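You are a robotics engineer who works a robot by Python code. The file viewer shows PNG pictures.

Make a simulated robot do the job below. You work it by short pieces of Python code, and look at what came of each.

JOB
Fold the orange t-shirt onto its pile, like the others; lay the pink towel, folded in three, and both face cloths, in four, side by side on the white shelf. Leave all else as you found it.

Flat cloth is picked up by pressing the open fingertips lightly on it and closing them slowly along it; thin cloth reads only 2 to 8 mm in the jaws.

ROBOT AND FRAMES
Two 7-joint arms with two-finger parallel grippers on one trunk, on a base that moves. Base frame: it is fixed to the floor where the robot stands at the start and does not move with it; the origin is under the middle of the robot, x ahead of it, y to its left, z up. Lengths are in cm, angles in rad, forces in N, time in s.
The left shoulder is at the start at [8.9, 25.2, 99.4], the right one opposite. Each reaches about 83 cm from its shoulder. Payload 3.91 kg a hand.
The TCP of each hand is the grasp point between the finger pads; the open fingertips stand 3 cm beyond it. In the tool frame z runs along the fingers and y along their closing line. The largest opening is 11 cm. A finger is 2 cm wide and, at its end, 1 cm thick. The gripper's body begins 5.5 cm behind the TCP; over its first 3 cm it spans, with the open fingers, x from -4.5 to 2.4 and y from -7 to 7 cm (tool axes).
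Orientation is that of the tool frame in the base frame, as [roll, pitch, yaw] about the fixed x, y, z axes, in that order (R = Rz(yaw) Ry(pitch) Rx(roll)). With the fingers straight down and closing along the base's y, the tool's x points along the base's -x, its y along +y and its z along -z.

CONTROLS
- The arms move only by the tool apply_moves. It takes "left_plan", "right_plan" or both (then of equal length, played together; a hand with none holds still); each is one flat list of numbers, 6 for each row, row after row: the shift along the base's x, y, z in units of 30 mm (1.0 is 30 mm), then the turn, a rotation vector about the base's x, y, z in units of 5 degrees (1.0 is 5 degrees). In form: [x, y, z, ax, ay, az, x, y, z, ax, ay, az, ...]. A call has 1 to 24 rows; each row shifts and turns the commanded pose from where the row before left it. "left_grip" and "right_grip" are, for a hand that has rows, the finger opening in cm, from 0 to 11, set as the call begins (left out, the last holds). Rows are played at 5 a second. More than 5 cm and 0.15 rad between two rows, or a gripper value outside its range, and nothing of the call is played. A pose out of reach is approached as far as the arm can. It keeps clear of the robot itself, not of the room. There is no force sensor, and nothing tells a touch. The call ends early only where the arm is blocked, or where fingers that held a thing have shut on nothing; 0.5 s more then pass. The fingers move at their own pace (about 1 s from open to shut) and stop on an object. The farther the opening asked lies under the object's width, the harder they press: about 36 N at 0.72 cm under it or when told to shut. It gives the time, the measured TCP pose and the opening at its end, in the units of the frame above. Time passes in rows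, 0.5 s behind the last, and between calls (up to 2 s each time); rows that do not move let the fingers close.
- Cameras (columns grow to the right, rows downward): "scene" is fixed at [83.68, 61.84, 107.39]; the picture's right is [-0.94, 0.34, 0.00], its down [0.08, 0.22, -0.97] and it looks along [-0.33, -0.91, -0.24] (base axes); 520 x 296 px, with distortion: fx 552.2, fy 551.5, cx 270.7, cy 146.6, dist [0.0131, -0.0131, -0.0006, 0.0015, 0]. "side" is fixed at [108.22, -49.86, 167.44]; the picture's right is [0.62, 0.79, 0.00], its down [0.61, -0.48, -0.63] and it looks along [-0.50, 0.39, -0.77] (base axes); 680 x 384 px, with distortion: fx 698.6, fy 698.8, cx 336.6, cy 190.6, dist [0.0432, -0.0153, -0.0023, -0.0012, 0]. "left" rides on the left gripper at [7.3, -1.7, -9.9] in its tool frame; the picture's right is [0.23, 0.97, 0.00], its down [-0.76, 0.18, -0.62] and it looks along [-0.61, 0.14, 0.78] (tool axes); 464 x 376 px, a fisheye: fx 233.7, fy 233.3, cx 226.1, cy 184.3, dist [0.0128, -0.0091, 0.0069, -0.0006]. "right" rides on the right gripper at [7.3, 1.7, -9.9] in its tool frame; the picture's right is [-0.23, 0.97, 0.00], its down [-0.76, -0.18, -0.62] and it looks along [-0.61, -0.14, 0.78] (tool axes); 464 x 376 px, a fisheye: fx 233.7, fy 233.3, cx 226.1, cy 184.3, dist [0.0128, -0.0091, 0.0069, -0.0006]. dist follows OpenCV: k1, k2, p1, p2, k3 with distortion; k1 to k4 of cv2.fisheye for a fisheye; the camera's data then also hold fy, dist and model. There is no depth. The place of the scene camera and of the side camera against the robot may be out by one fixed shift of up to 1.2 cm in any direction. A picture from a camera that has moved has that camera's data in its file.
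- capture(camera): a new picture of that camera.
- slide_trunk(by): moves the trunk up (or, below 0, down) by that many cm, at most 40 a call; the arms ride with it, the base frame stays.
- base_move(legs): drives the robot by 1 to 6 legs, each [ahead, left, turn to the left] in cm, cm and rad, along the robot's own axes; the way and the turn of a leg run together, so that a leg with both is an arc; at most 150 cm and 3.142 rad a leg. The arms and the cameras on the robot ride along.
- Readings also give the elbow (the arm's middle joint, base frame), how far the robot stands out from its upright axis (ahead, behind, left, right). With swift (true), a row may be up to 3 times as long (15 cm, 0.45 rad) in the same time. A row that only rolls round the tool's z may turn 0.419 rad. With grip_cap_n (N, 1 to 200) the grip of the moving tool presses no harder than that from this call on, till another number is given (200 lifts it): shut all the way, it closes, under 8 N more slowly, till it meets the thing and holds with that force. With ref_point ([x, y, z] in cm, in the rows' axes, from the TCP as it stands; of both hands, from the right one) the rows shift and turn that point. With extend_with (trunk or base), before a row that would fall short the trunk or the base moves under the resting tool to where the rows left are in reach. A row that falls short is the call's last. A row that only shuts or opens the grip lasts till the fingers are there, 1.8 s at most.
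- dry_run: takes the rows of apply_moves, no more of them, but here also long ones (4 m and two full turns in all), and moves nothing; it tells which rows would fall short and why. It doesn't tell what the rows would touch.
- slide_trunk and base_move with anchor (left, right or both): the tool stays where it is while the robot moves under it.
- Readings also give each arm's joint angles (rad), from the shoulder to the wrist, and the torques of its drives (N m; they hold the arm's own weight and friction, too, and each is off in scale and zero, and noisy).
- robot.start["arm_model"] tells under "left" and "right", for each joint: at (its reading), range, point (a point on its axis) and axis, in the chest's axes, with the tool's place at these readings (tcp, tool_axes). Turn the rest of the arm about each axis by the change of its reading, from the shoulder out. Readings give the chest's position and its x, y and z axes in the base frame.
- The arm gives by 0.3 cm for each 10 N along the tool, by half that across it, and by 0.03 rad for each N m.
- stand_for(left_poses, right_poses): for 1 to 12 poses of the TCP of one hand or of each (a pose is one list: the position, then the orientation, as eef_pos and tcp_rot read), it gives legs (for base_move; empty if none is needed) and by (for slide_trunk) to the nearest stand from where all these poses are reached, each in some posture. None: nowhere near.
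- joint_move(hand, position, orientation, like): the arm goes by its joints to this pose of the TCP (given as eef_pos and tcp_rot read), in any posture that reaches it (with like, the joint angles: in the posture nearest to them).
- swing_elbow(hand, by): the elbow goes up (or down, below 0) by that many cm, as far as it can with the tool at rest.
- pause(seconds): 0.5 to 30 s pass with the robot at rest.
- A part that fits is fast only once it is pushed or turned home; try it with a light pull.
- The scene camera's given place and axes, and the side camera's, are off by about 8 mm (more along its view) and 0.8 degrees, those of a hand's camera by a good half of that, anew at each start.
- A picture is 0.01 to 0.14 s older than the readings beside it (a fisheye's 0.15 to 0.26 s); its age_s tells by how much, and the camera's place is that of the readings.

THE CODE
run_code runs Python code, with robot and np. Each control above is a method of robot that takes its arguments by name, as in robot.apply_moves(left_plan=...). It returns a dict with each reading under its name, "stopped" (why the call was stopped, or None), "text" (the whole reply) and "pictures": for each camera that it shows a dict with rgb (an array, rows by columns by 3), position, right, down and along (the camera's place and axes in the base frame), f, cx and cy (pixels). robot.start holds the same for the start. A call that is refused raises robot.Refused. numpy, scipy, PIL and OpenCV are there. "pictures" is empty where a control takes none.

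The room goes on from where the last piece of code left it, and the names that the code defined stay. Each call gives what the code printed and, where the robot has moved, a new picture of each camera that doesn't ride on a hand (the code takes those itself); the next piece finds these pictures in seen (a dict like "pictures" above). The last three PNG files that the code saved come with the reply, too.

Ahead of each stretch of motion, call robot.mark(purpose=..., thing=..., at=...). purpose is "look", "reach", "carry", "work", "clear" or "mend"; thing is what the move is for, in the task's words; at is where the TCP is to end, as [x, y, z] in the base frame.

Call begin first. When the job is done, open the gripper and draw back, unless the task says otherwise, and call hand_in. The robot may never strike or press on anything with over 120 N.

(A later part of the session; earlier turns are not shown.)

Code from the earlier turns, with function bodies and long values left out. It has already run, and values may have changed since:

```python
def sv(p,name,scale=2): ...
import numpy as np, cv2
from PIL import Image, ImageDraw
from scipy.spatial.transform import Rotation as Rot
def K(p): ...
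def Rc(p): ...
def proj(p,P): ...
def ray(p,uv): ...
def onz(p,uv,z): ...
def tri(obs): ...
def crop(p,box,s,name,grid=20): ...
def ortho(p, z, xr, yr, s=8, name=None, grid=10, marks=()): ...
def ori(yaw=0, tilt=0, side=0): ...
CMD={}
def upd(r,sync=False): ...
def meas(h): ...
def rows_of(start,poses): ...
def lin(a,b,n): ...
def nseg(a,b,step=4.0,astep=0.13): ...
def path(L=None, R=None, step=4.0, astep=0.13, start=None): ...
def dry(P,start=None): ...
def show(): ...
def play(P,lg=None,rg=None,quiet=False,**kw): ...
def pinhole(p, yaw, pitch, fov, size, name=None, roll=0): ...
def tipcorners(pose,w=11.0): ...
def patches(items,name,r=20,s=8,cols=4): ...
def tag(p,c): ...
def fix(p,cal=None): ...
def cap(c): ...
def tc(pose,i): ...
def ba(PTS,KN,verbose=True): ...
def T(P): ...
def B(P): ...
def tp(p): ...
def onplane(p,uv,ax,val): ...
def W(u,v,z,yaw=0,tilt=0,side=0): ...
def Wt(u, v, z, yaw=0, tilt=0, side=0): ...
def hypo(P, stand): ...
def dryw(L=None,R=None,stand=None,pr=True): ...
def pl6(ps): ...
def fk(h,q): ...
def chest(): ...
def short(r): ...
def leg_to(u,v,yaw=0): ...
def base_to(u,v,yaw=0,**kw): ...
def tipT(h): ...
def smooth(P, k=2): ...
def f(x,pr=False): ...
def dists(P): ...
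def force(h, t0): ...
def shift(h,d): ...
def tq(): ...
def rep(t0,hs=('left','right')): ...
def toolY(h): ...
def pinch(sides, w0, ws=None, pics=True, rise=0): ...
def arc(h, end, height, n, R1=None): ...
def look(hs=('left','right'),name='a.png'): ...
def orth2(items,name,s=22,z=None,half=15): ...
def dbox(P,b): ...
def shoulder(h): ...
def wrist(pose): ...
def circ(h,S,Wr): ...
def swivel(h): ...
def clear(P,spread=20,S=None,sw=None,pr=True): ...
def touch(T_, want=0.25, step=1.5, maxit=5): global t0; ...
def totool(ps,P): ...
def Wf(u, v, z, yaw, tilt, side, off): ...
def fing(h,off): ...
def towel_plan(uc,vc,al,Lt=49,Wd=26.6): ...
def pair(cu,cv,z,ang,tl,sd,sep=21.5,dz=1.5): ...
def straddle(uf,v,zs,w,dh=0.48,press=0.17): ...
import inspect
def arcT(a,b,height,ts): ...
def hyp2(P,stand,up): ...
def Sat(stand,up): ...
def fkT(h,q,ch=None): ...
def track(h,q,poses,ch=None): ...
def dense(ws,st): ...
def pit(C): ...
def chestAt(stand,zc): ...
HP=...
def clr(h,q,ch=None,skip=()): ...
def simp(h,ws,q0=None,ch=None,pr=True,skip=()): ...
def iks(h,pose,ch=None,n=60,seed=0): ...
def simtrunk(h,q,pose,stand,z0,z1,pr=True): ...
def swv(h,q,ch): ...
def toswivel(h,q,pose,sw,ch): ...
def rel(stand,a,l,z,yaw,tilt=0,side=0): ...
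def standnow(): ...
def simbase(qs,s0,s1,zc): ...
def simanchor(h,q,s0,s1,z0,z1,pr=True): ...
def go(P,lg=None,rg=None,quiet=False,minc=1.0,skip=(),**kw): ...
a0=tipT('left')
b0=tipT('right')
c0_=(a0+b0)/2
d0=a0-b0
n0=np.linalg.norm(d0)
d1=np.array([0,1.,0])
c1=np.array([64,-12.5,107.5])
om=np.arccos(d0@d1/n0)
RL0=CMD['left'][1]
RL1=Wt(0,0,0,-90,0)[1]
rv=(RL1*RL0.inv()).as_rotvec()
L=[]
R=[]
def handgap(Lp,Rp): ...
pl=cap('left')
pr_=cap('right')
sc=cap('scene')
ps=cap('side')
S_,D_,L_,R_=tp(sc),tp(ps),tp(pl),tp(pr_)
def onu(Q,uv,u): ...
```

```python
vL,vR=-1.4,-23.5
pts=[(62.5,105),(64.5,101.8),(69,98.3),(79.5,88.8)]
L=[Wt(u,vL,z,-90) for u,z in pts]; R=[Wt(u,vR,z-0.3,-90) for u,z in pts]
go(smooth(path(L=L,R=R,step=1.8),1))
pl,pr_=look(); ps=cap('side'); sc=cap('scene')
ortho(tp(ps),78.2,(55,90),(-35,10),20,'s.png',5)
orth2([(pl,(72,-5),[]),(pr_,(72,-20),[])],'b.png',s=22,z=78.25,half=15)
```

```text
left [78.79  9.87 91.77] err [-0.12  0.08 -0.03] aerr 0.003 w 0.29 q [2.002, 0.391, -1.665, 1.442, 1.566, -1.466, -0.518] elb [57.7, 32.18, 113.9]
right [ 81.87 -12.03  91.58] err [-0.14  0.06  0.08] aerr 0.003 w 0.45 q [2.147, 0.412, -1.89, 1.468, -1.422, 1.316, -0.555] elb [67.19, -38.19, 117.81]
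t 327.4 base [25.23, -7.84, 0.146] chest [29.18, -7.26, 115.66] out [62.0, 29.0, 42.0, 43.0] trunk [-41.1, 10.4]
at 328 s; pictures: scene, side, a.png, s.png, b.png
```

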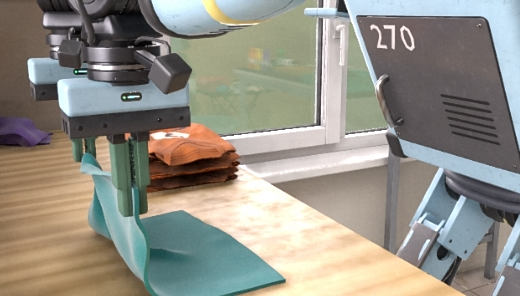

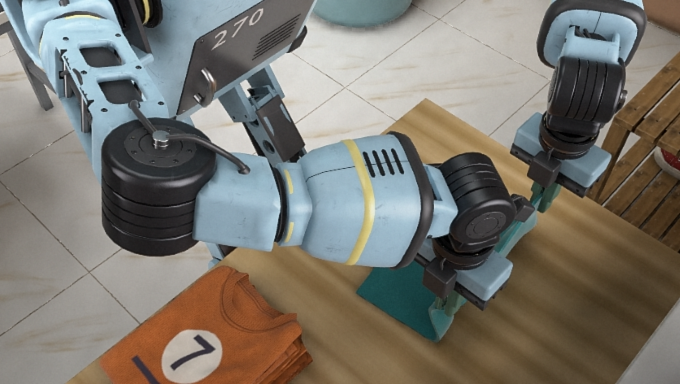

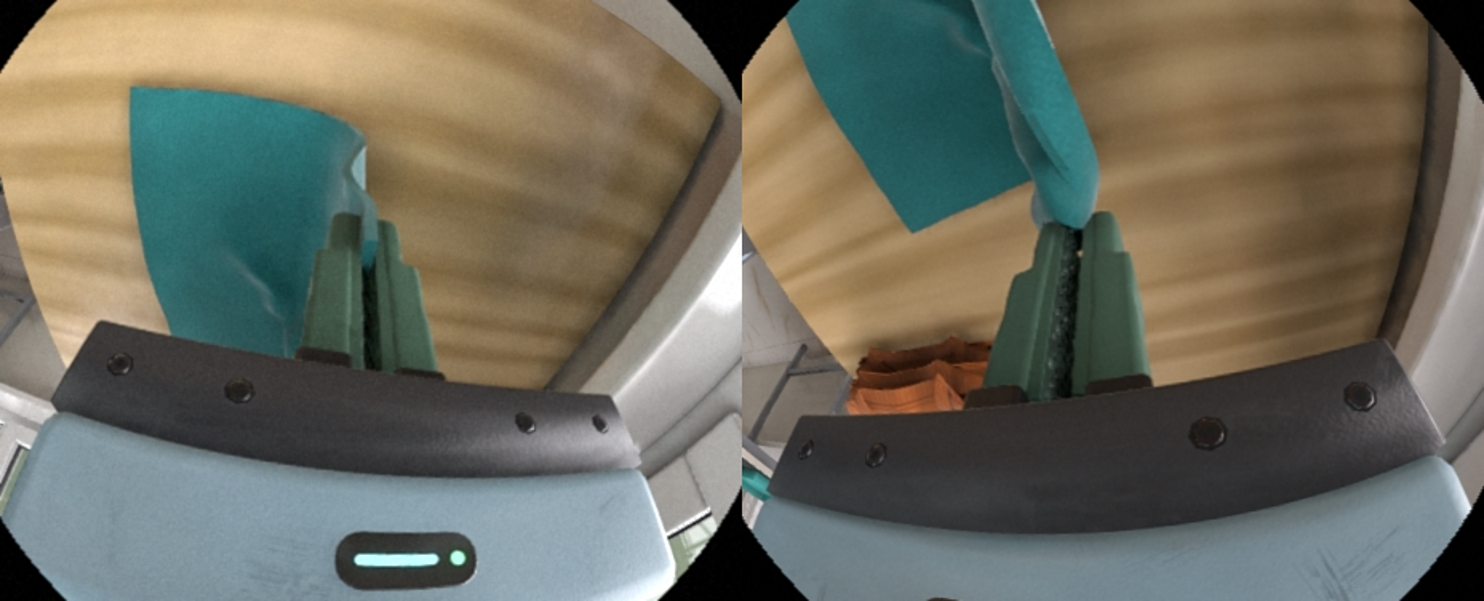

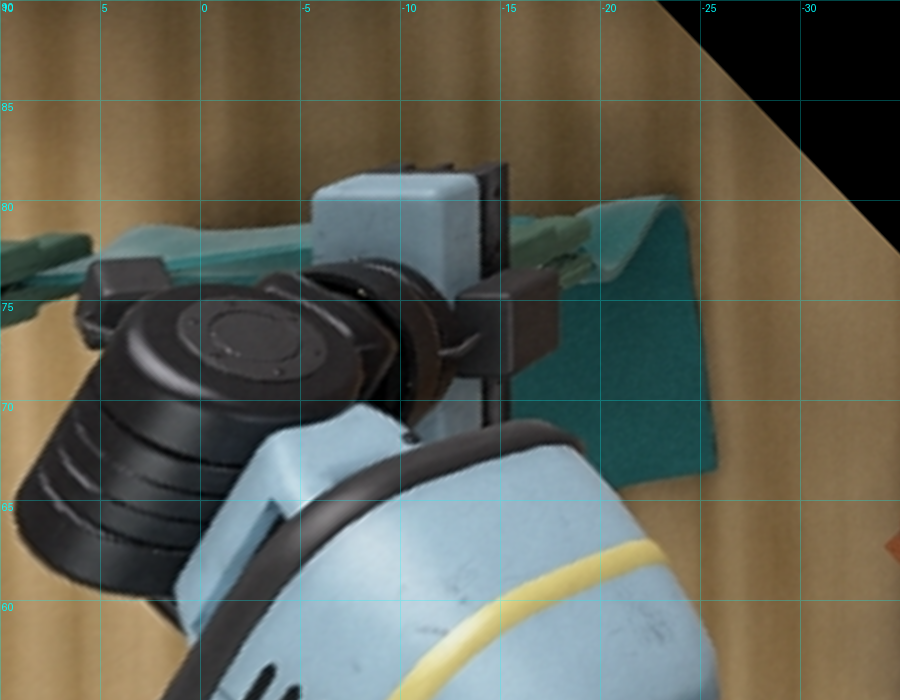

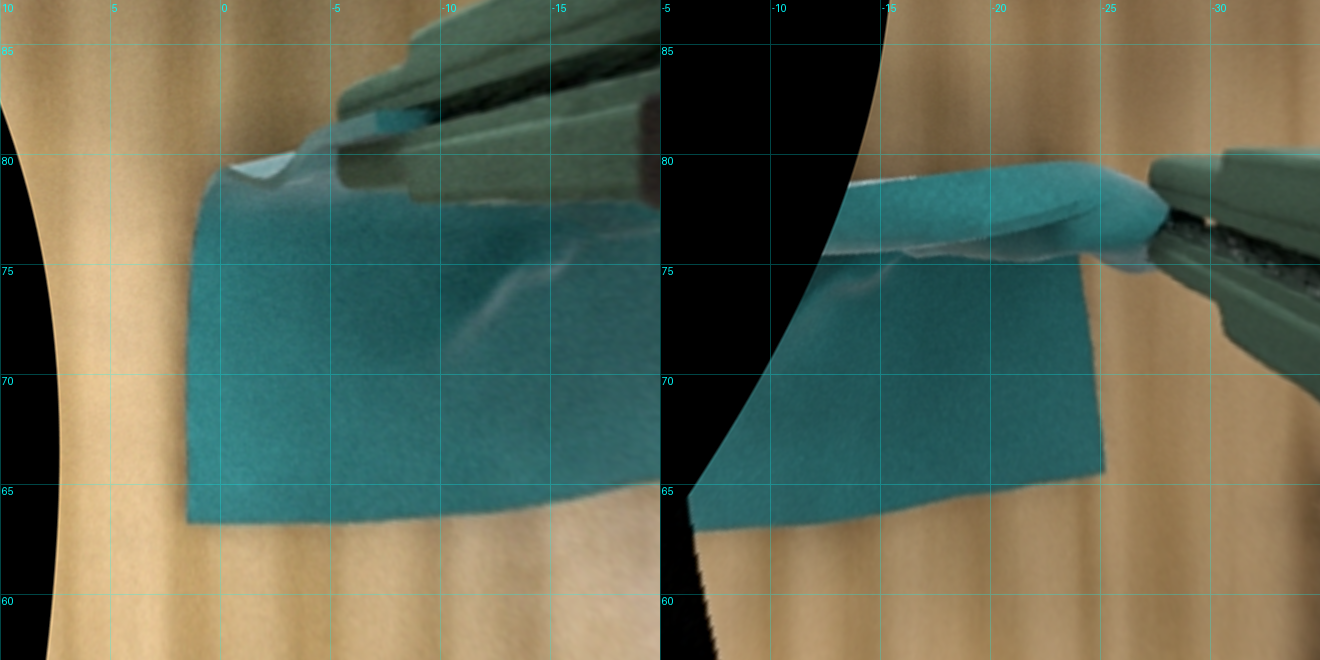

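```python
crop(sc,(60,130,200,296),6,'c.png',10); crop(ps,(400,250,500,350),9,'d.png',10); crop(pr_,(120,0,270,170),6,'e.png',10)
```

```text
at 328 s; pictures: c.png, d.png, e.png
```

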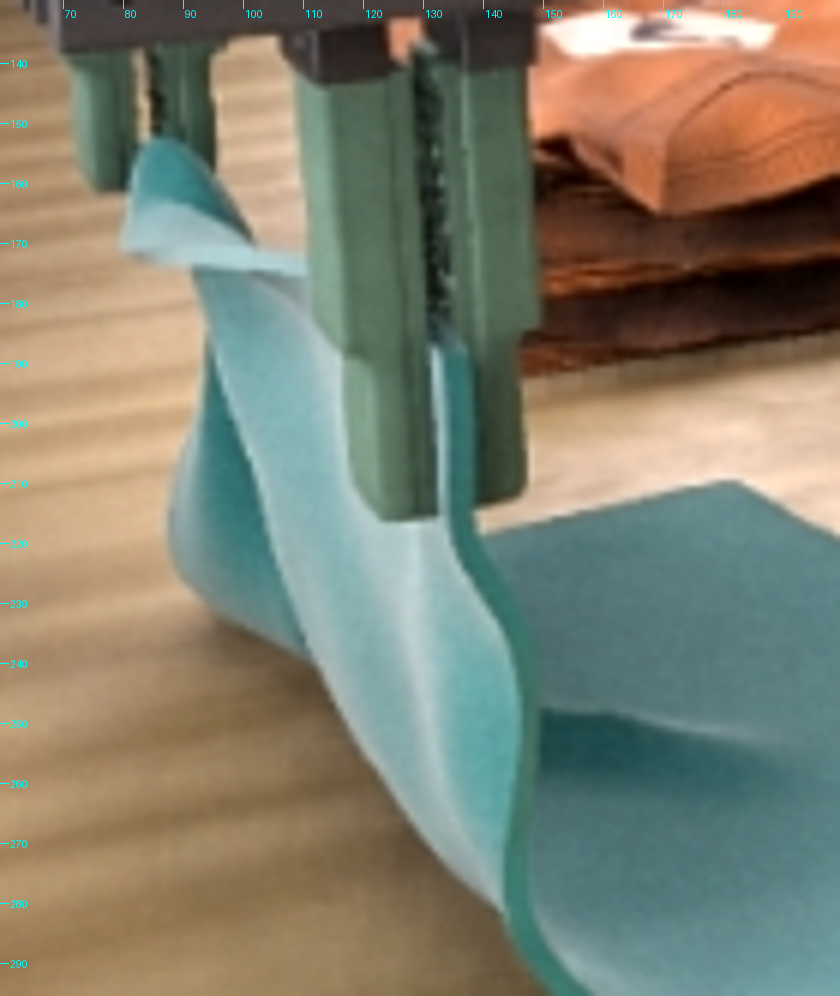

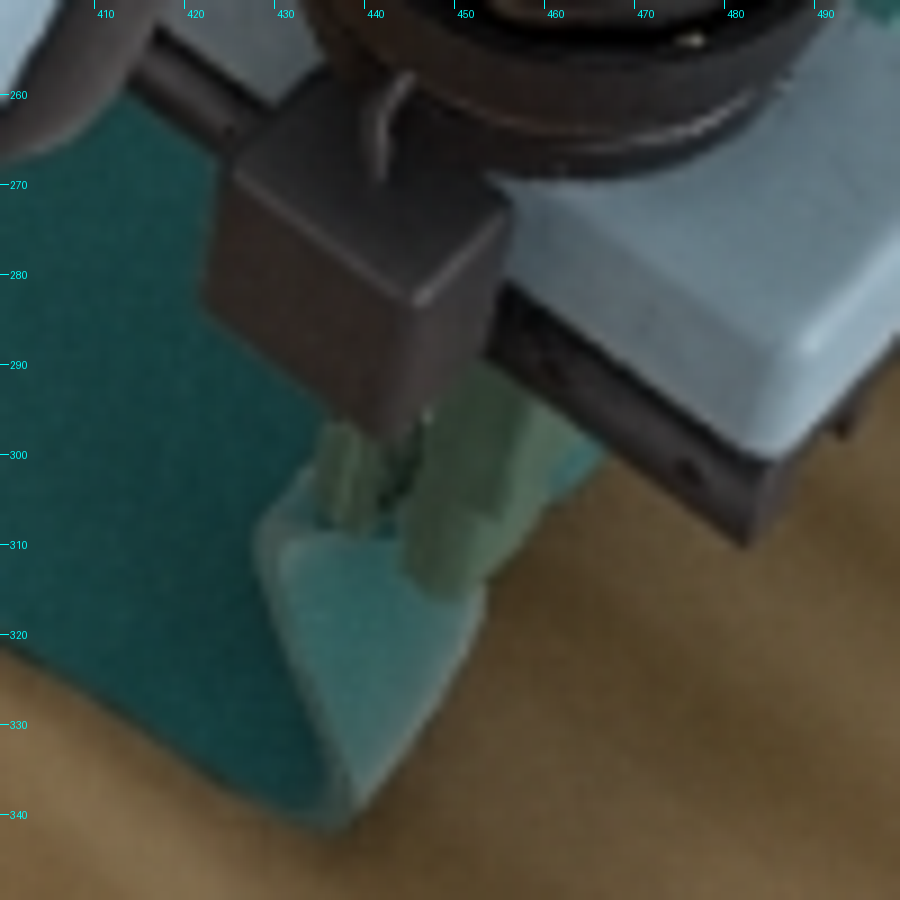

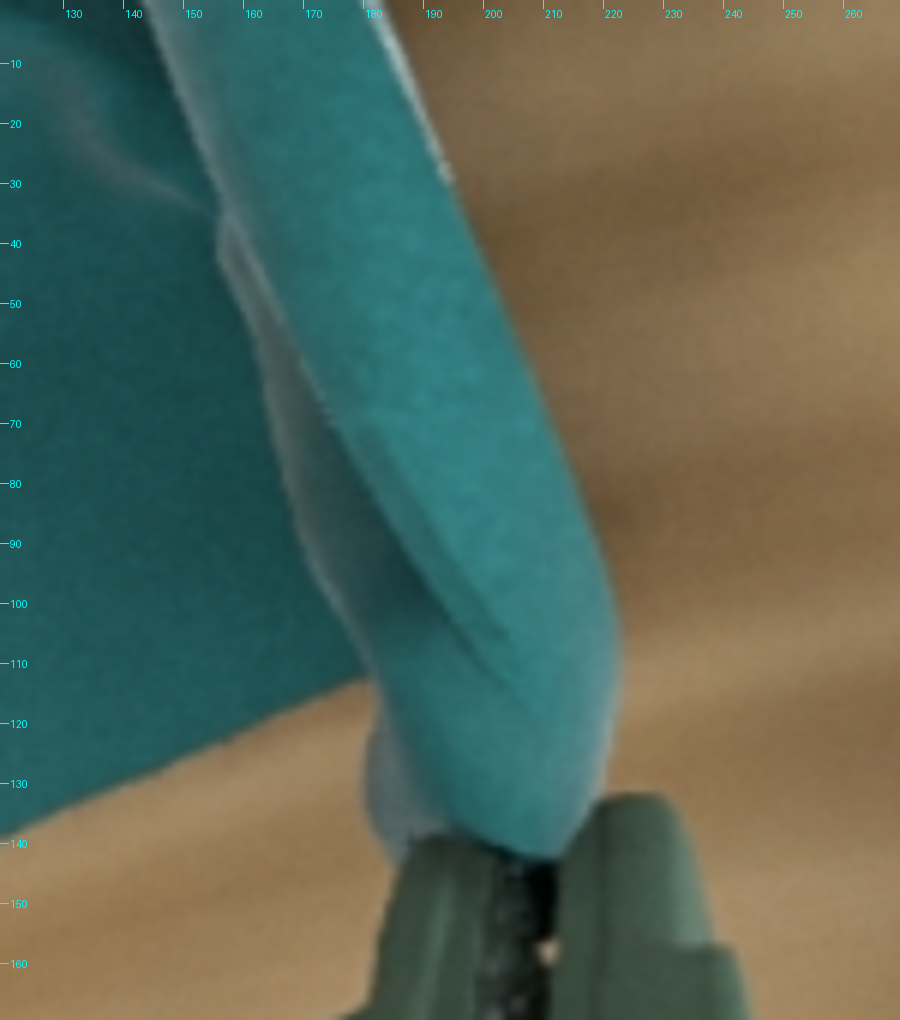

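```python
robot.mark(purpose='work',thing='teal face cloth',at=[float(x) for x in B([64,-0.3,82])])
L=[Wt(75,-1.1,89.0,-90,0,8),Wt(70.5,-0.8,87.0,-90,0,18),Wt(67.5,-0.5,83.8,-90,0,27),Wt(66.6,-0.4,82.0,-90,0,31)]
R=[Wt(76,-23.3,87.8,-90,0,8),Wt(72.5,-23.1,85.8,-90,0,16),Wt(70.2,-22.9,83.0,-90,0,22),Wt(69.5,-22.8,81.4,-90,0,24)]
go(smooth(path(L=L,R=R,step=1.8),1))
pl,pr_=look(); ps=cap('side'); sc=cap('scene')
crop(sc,(110,170,310,296),6,'c.png',10)
orth2([(pl,(70,-5),[]),(pr_,(70,-20),[])],'b.png',s=22,z=78.25,half=15)
```

```text
left [64.39  8.8  84.51] err [-0.08  0.05 -0.06] aerr 0.008 w 0.29 q [1.868, 0.564, -1.925, 2.278, 0.653, -1.471, 0.309] elb [54.2, 37.2, 109.2]
right [ 70.7  -12.88  84.14] err [-0.11  0.1  -0.  ] aerr 0.002 w 0.48 q [2.087, 0.504, -2.093, 2.135, -2.244, 1.204, 0.271] elb [66.59, -41.4, 115.3]
t 330.6 base [25.23, -7.84, 0.146] chest [29.23, -7.28, 115.6] out [48.0, 29.0, 48.0, 46.0] trunk [-41.1, 10.4]
at 331 s; pictures: scene, side, a.png, c.png, b.png
```

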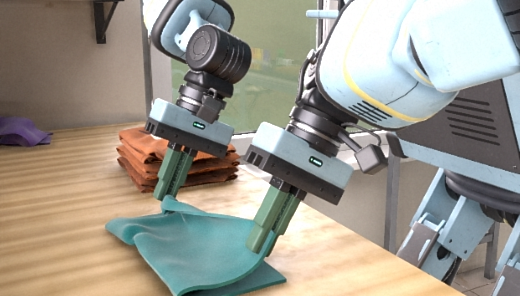

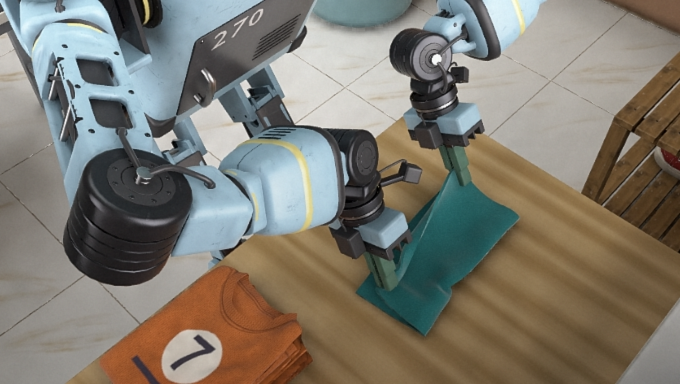

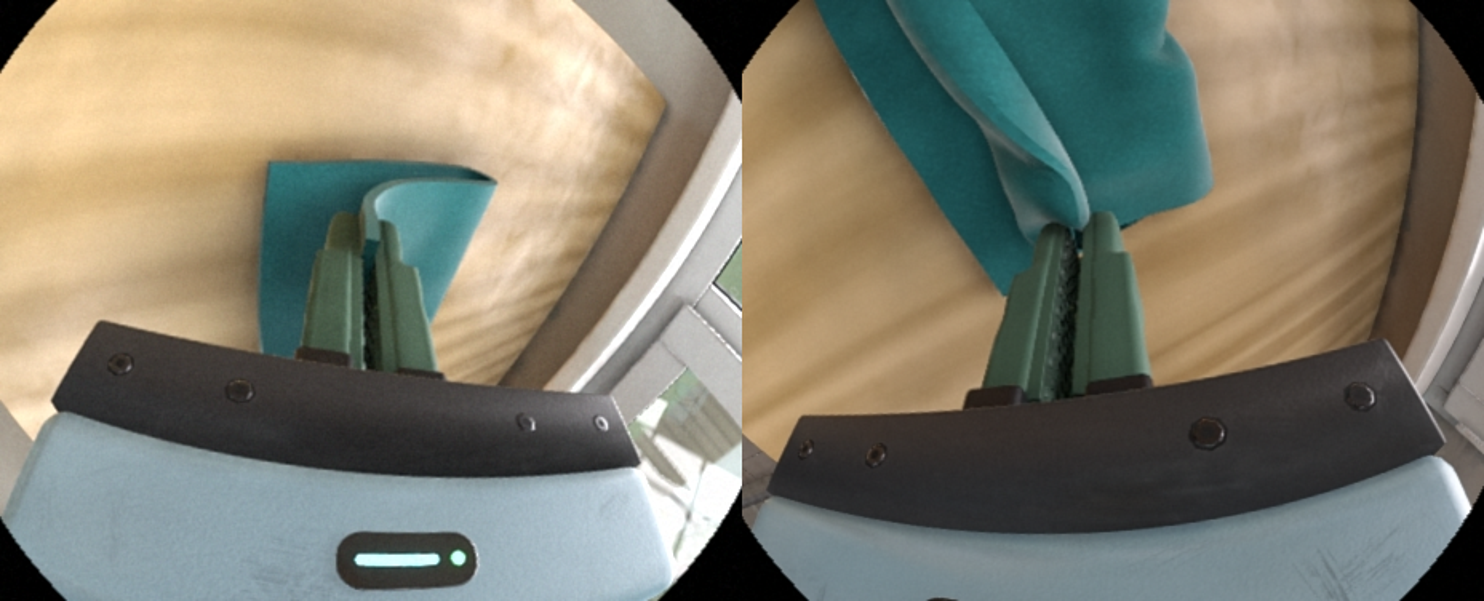

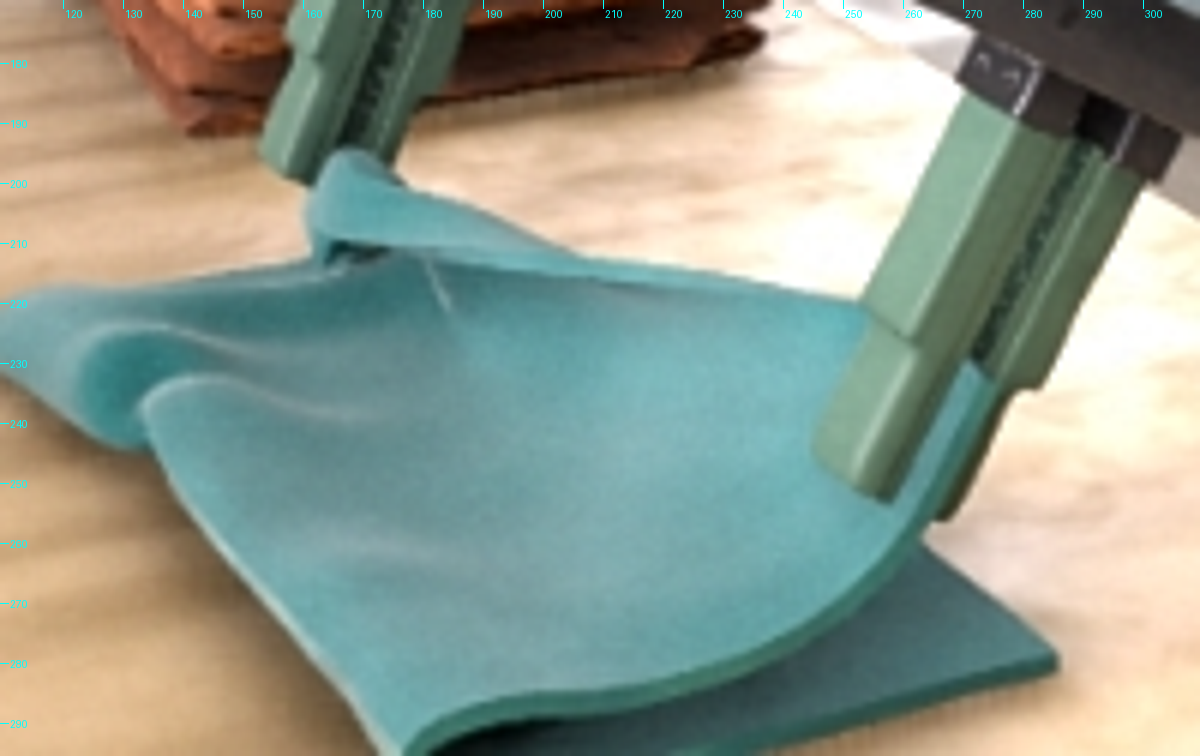

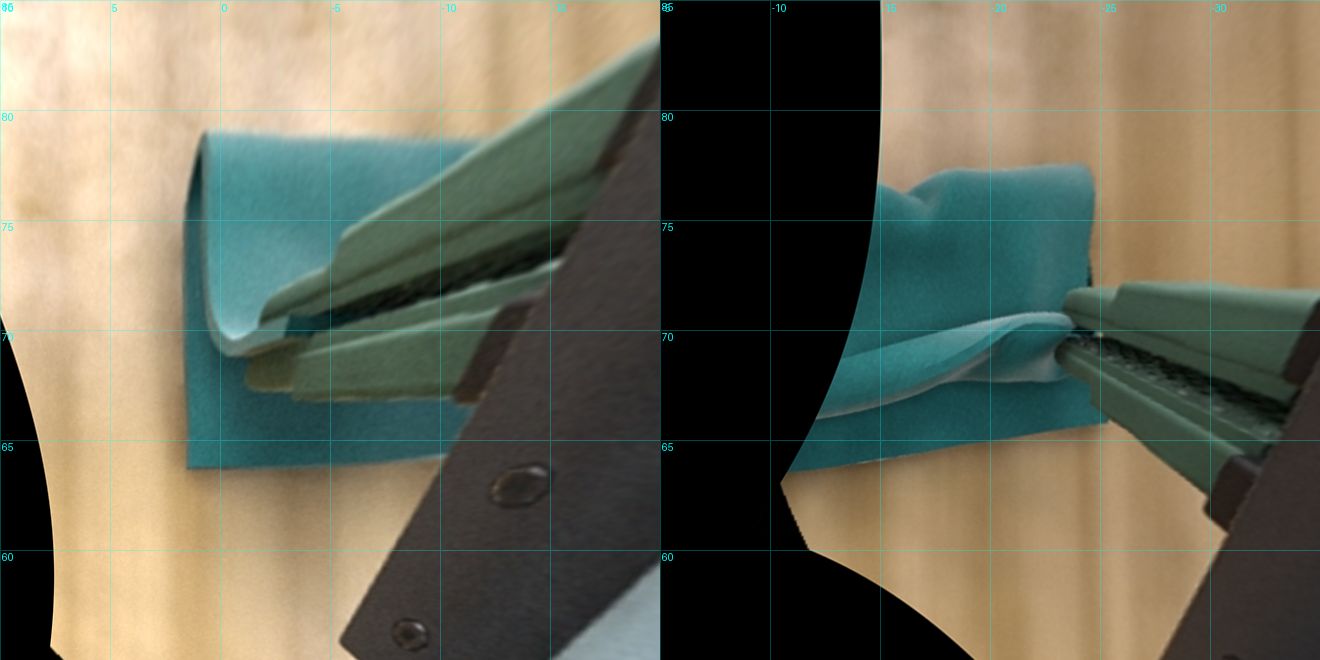

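```python
crop(ps,(345,235,465,345),9,'d.png',10); crop(pr_,(120,40,300,200),6,'e.png',10)
ortho(tp(ps),78.5,(58,85),(-30,6),28,'s.png',5)
```

```text
at 331 s; pictures: d.png, e.png, s.png
```

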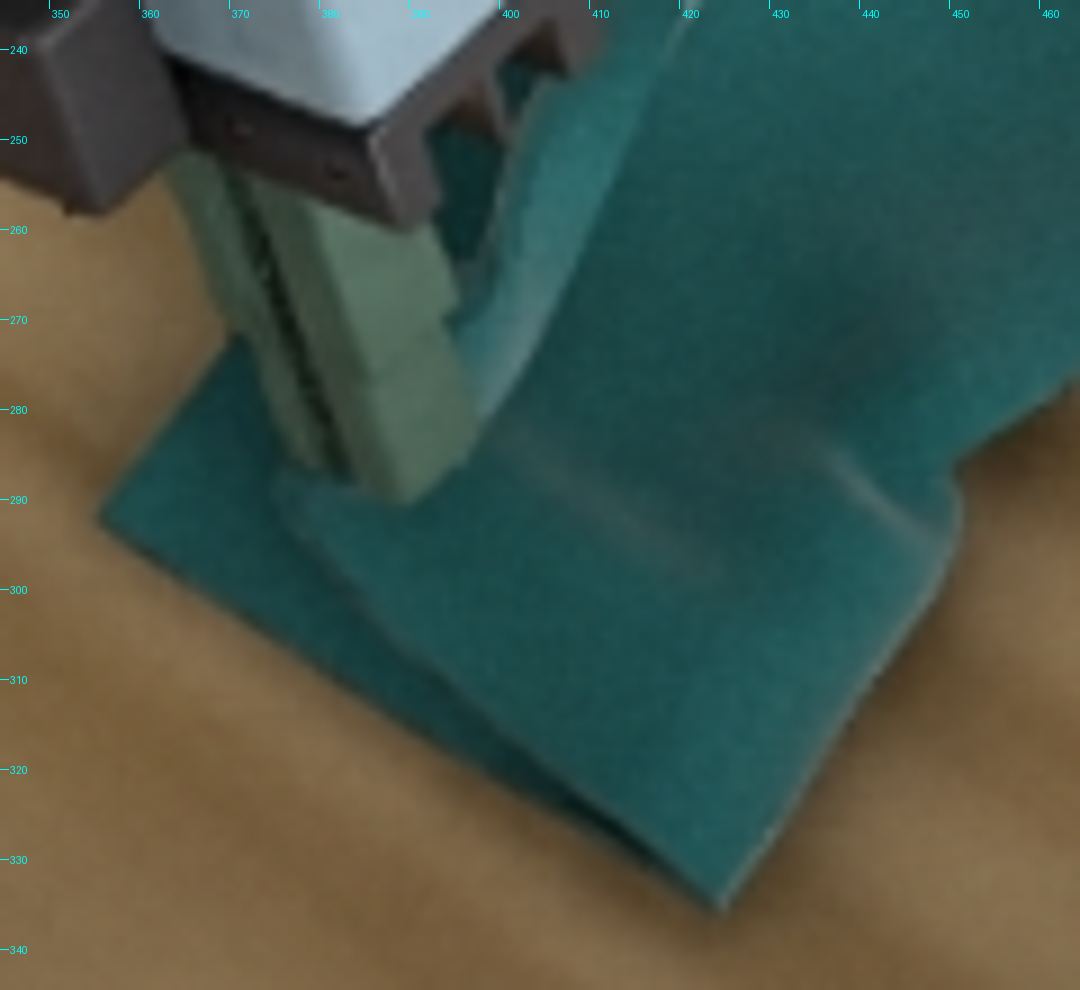

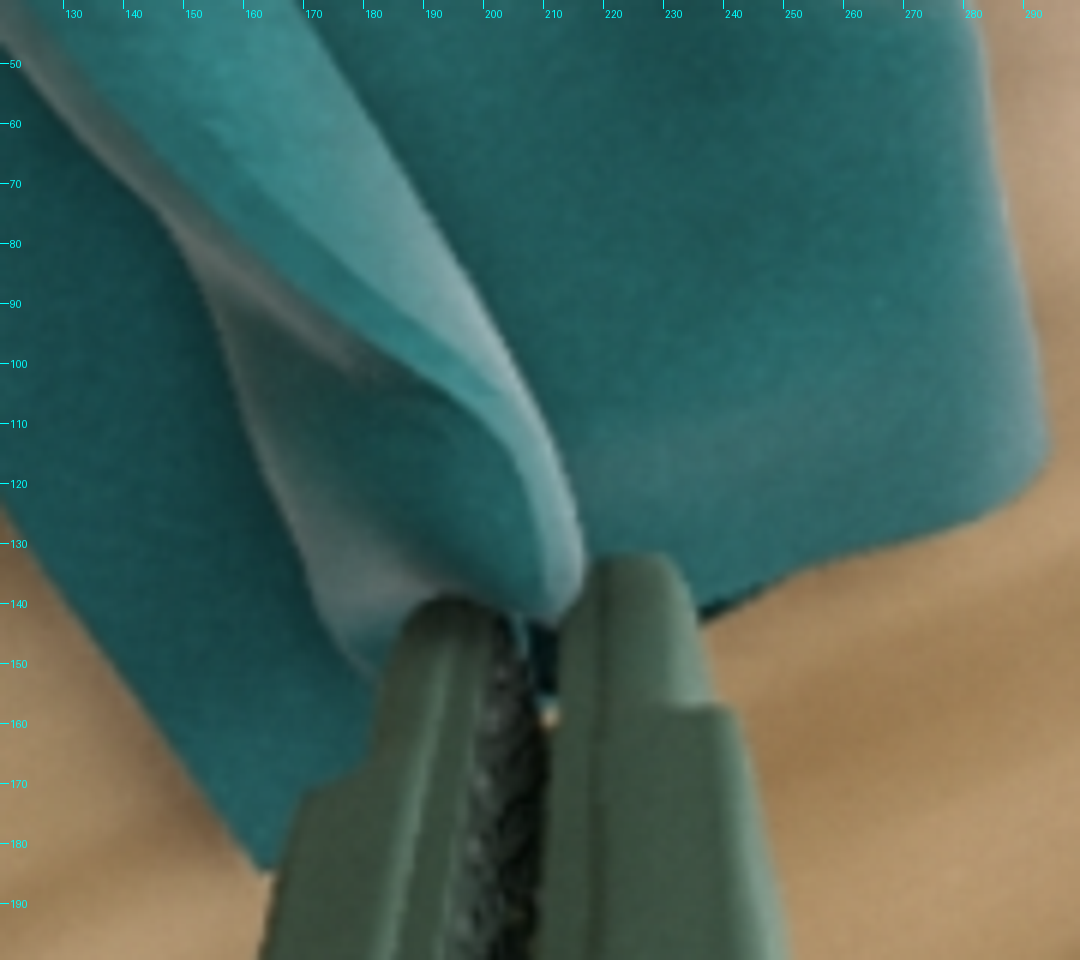

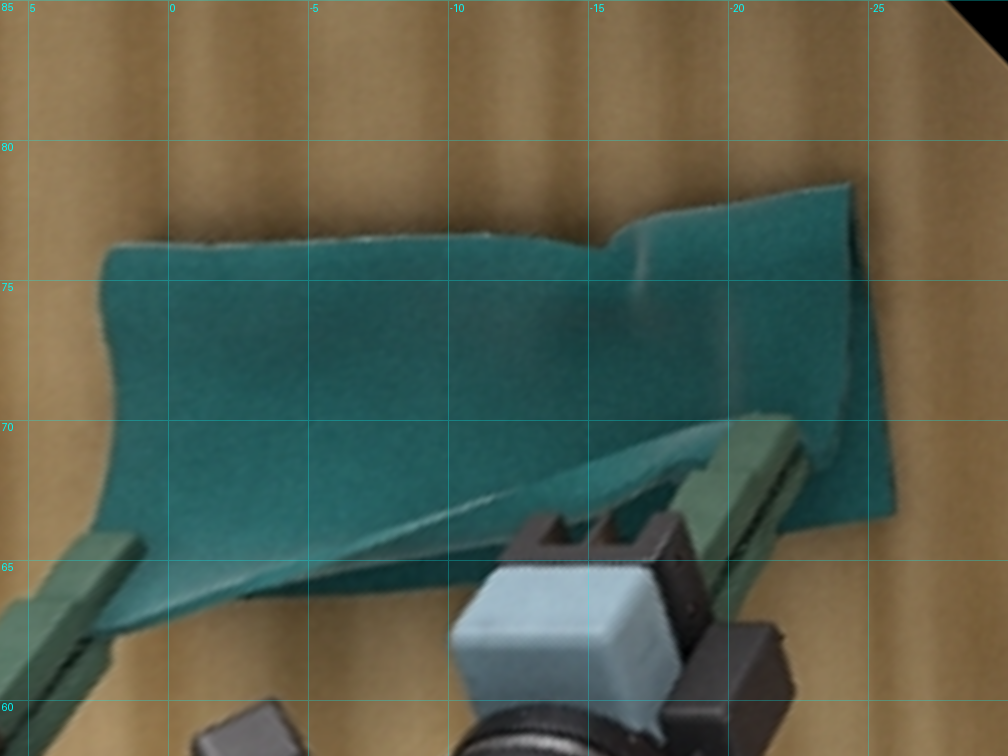

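```python
go(path(L=[Wt(65.7,-0.2,79.9,-90,0,36)],R=[Wt(70.0,-22.9,79.9,-90,0,8)],step=1.2),quiet=True,skip=('table',))
robot.mark(purpose='clear',thing='teal face cloth',at=[float(x) for x in B([58,-0.2,86])])
nl=fing('left',-0.65); fr=fing('right',0.75)
L=[Wf(*nl,-90,0,36,-1.1),Wf(*nl,-90,0,36,-1.4)]; R=[Wf(fr[0],fr[1],79.8,-90,0,2,1.3),Wf(fr[0],fr[1],79.7,-90,0,-5,1.8)]
go({'left':L,'right':R},lg=1.8,rg=2.6,quiet=True,skip=('table',))
s1=cap('scene')
L=[Wf(nl[0]-2.5,nl[1],nl[2]+0.2,-90,0,32,-1.4),Wf(nl[0]-4.5,nl[1],nl[2]+1.5,-90,0,22,-1.4),Wt(61,0,85,-90,0,5)]
R=[Wf(66.5,-23.2,79.6,-90,0,-14,1.8),Wf(63.5,-23.3,79.8,-90,0,-14,1.8),Wt(61,-23.5,85,-90,0,-4)]
go(smooth(path(L=L,R=R,step=[1.3,1.3,2.5]),1),skip=('table',))
pl,pr_=look(); ps=cap('side'); sc=cap('scene')
Image.fromarray(np.vstack([s1['rgb'][170:296,90:330],sc['rgb'][170:296,90:330]])).resize((1200,1260),Image.BICUBIC).save('c.png')
ortho(tp(ps),78.5,(55,85),(-31,7),28,'s.png',5)
```

```text
left [60.04  8.59 87.9 ] err [-0.1   0.05 -0.09] aerr 0.002 w 1.79 q [1.948, 0.609, -1.777, 2.241, 1.283, -1.424, 0.101] elb [53.79, 38.39, 112.1]
right [ 63.79 -14.67  88.  ] err [-0.11 -0.01  0.01] aerr 0.006 w 2.56 q [2.178, 0.562, -2.009, 2.138, -1.576, 1.204, -0.042] elb [65.79, -43.19, 118.29]
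t 334.6 base [25.23, -7.84, 0.146] chest [29.18, -7.28, 115.7] out [45.0, 29.0, 48.0, 48.0] trunk [-41.1, 10.4]
at 335 s; pictures: scene, side, a.png, c.png, s.png
```

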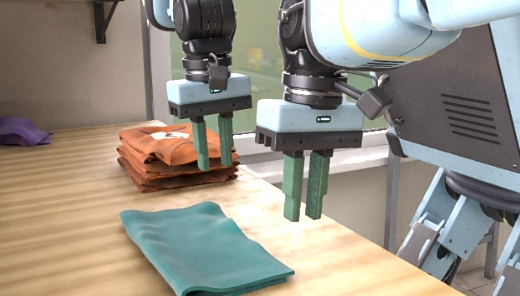

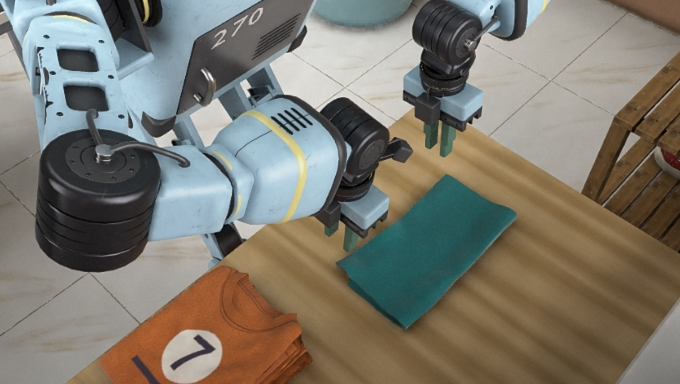

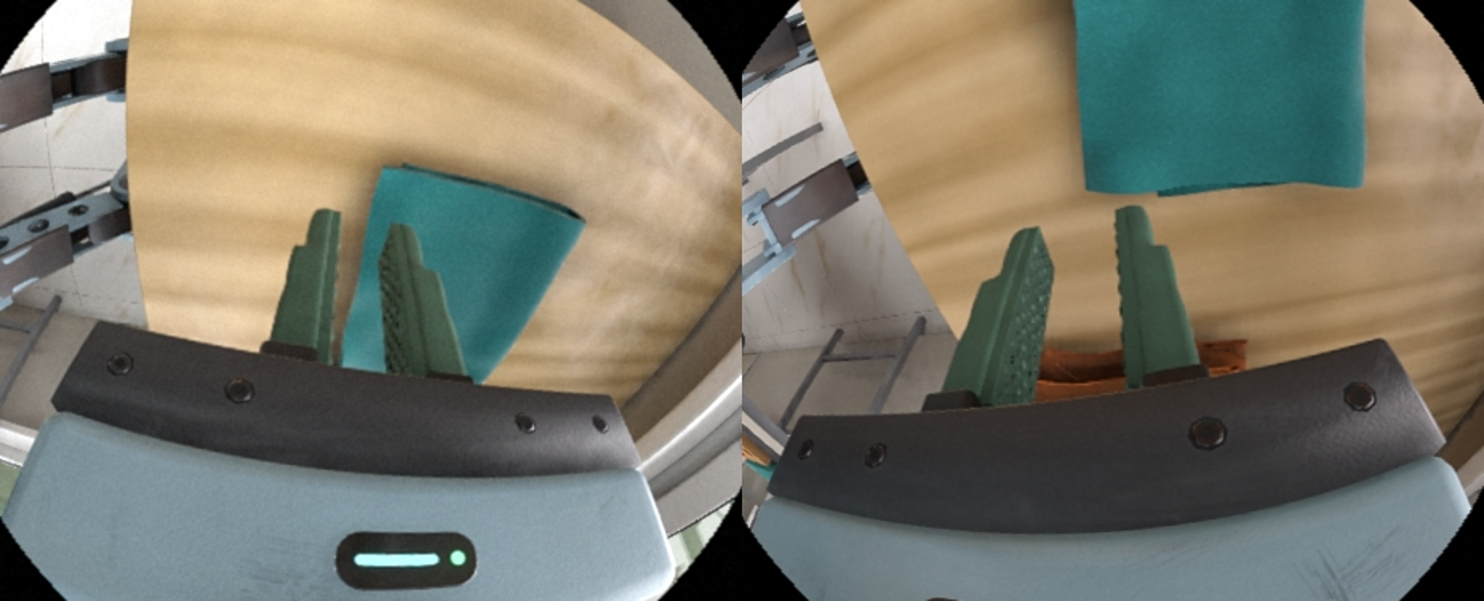

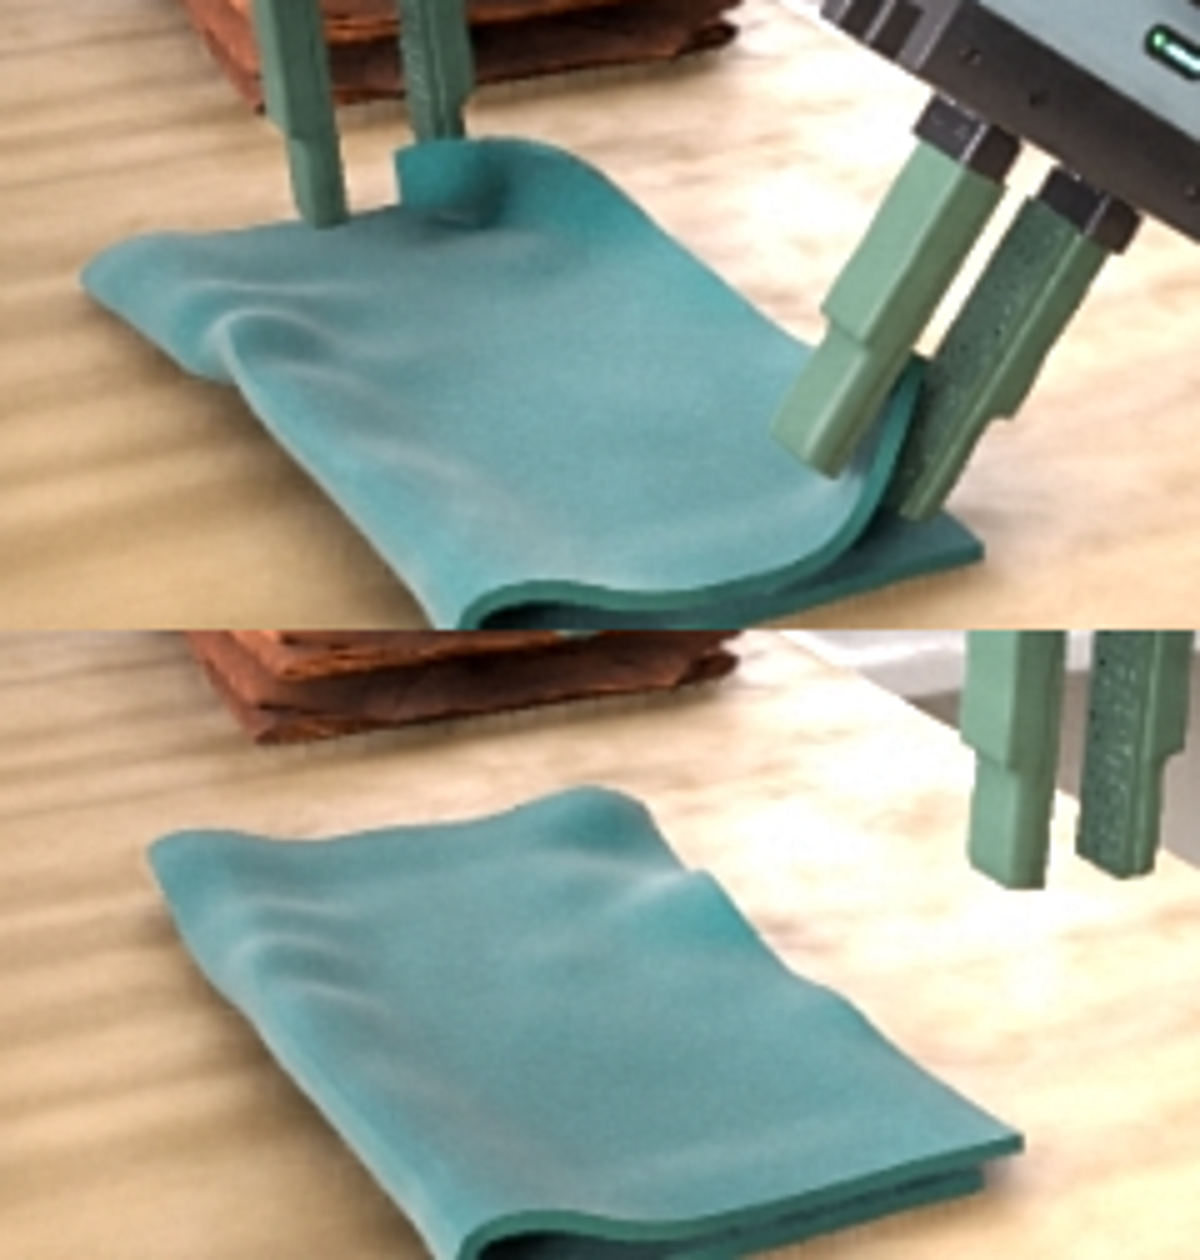

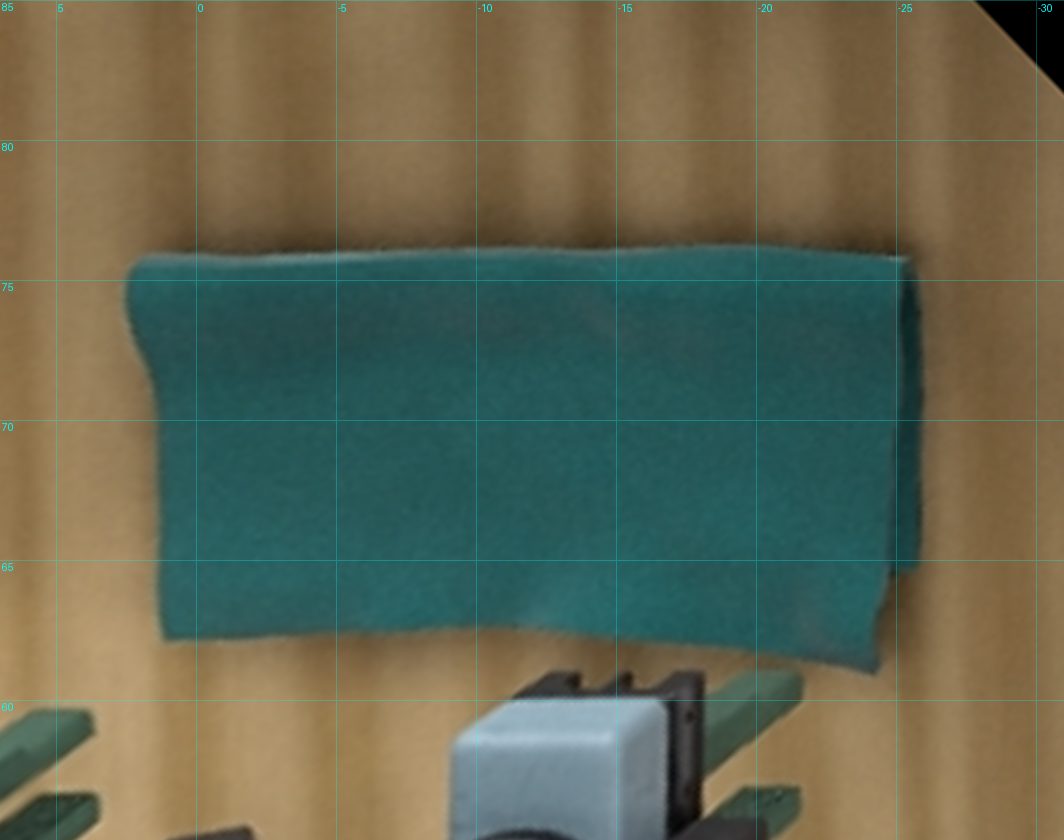

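```python
orth2([(pl,(68,-5),[]),(pr_,(68,-20),[])],'b.png',s=26,z=78.5,half=12)
simp('right',[Wt(61.5,-22,83,-180),Wt(61.5,-22,78.2,-180),Wt(70,-22,87,-180),Wt(65,-22.5,78.5,-180)],skip=('table',))
# shelf poses for the face cloths
for stand in[(28,-30,0),(28,-36,0),(26,-32,-15),(28,-40,0)]:
  for zc in(118,126.2):
    ch=chestAt(stand,zc); q=np.array([2.2,0.56,-1.8,2.0,-1.4,1.4,1.3])
    o,wr,er=simp('right',[rel(stand,48,-10,108,-180,-25,10),Wt(92,-66,128,-180,-25,10),Wt(97,-90,126,-180,-28,20),Wt(97,-78,113,-180,-28,25)],q0=q,ch=ch,pr=False)
    print(stand,zc,wr,'%.1f'%er,o[2].round(2),o[3].round(2))
```

```text
[ 62. -22.  83.] [ 2.11  0.52 -2.    2.13 -1.71  1.21  1.62] elb [ 60. -51. 116.] (7.9, 'hand', 'pile') err 0.0 lim j4 0.39
   [ 62. -22.  78.] [ 2.02  0.49 -2.06  2.07 -1.82  1.15  1.63] elb [ 60. -50. 113.] (7.0, 'hand', 'pile') err 0.0 lim j4 0.45
   [ 70. -22.  87.] [ 2.17  0.49 -1.93  1.85 -1.52  1.26  1.33] elb [ 60. -50. 118.] (7.3, 'hand', 'pile') err 0.0 lim j3 0.64
   [ 65. -22.  78.] [ 2.03  0.49 -2.04  1.96 -1.75  1.14  1.5 ] elb [ 60. -50. 114.] (6.6, 'hand', 'pile') err 0.0 lim j3 0.52
(28, -30, 0) 118 (2.6, 'elbow', 'towel') 4.9 [ 2.38  0.46 -1.72  0.23 -1.77  1.44 -0.2 ] [ 2.22  0.72 -1.72  1.02 -1.97  1.42  0.41]
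(28, -30, 0) 126.2 (4.5, 'hand', 'shelf') 3.1 [ 1.97  0.58 -1.46  0.33 -1.97  1.33 -0.18] [ 1.76  0.63 -1.56  0.85 -2.11  1.31  0.38]
(28, -36, 0) 118 (3.6, 'elbow', 'towel') 1.6 [ 2.39  0.4  -1.82  0.2  -1.67  1.44 -0.18] [ 2.33  0.63 -1.94  1.1  -1.83  1.4   0.57]
(28, -36, 0) 126.2 (4.5, 'hand', 'shelf') 1.6 [ 2.03  0.4  -1.9   0.21 -1.57  1.29 -0.13] [ 1.98  0.53 -2.06  0.94 -1.78  1.2   0.59]
(26, -32, -15) 118 (3.1, 'elbow', 'towel') 25.6 [ 2.4  -0.01 -1.54  0.33 -1.65  1.6   0.12] [ 2.12  0.1  -1.63  0.33 -1.9   1.28  0.11]
(26, -32, -15) 126.2 (5.3, 'hand', 'shelf') 25.6 [ 2.04 -0.01 -1.61  0.34 -1.64  1.45  0.14] [ 1.77  0.05 -1.68  0.34 -1.94  1.18  0.23]
(28, -40, 0) 118 (3.1, 'fore', 'towel') 0.0 [ 2.42  0.46 -1.85  0.41 -1.66  1.46 -0.03] [ 2.34  0.57 -1.96  1.13 -1.81  1.42  0.64]
(28, -40, 0) 126.2 (4.5, 'hand', 'shelf') 0.0 [ 2.06  0.45 -1.94  0.39 -1.58  1.3   0.01] [ 1.99  0.47 -2.08  0.97 -1.77  1.23  0.66]
at 335 s; pictures: b.png
```

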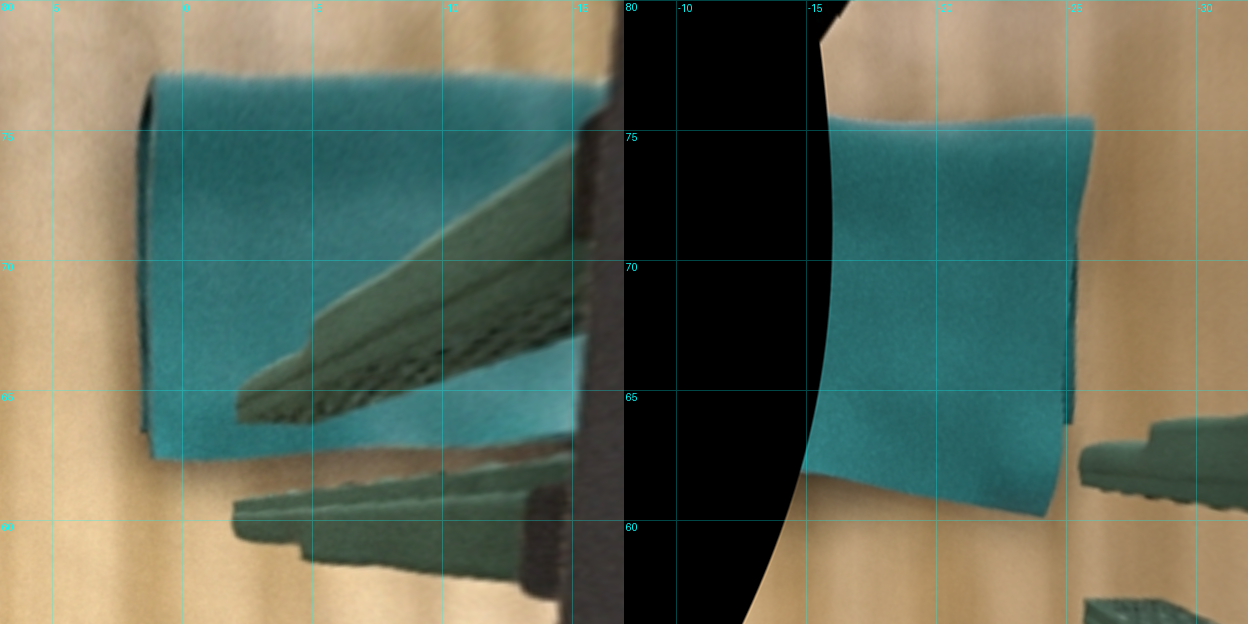

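```python
robot.mark(purpose='reach',thing='teal face cloth',at=[float(x) for x in B([69.4,-1.5,81.7])])
L=[Wt(65,-0.8,85,-45),Wt(69.4,-1.5,83,0)]; R=[Wt(64,-32,92,-130),Wt(68,-41,96,-170,-8,8)]
simp('left',L+[Wt(69.4,-1.5,78.6,0),Wt(69.4,-12,87,0),Wt(69.4,-21,80,0),Wt(69.4,-28,81,0,0,-14)],skip=('table',)); simp('right',R)
go(smooth(path(L=L,R=R,step=3,astep=0.14),1),lg=3.8,rg=4.8,quiet=True)
pl=cap('left'); look(('left',))
orth2([(pl,(69,-10),[])],'b.png',s=24,z=78.6,half=18)
```

```text
[65. -1. 85.] [ 1.9   0.57 -1.69  2.03  1.4  -1.46  0.69] elb [ 59.  29. 111.] (27.8, 'hand', 'pile') err 0.0 lim j4 0.49
   [69. -1. 83.] [ 1.84  0.51 -1.65  1.84  1.38 -1.45  1.34] elb [ 60.  28. 109.] (27.4, 'hand', 'pile') err 0.0 lim j6 0.55
   [69. -1. 79.] [ 1.77  0.49 -1.69  1.78  1.3  -1.39  1.33] elb [ 59.  27. 107.] (27.0, 'fore', 'sill') err 0.0 lim j6 0.62
   [ 69. -12.  87.] [ 1.89  0.22 -1.59  1.66  1.44 -1.53  1.44] elb [ 63.  18. 111.] (19.5, 'hand', 'pile') err 0.0 lim j6 0.47
   [ 69. -21.  80.] [ 1.78 -0.07 -1.67  1.31  1.36 -1.44  1.41] elb [ 62.   9. 107.] (8.4, 'hand', 'pile') err 0.0 lim j2 0.33
   [ 69. -28.  81.] [ 1.73 -0.12 -1.59  1.25  1.34 -1.26  1.38] elb [ 61.   7. 105.] (5.7, 'hand', 'pile') err 0.0 lim j2 0.28
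   [ 64. -32.  92.] [ 2.36  0.85 -2.    2.19 -1.48  1.31  0.41] elb [ 53. -60. 122.] (6.1, 'elbow', 'towel') err 0.0 lim j4 0.32
   [ 68. -41.  96.] [ 2.49  1.03 -2.04  2.18 -1.6   1.42  0.94] elb [ 47. -64. 122.] (5.9, 'elbow', 'towel') err 0.0 lim j4 0.33
at 337 s; pictures: scene, side, a.png, b.png
```

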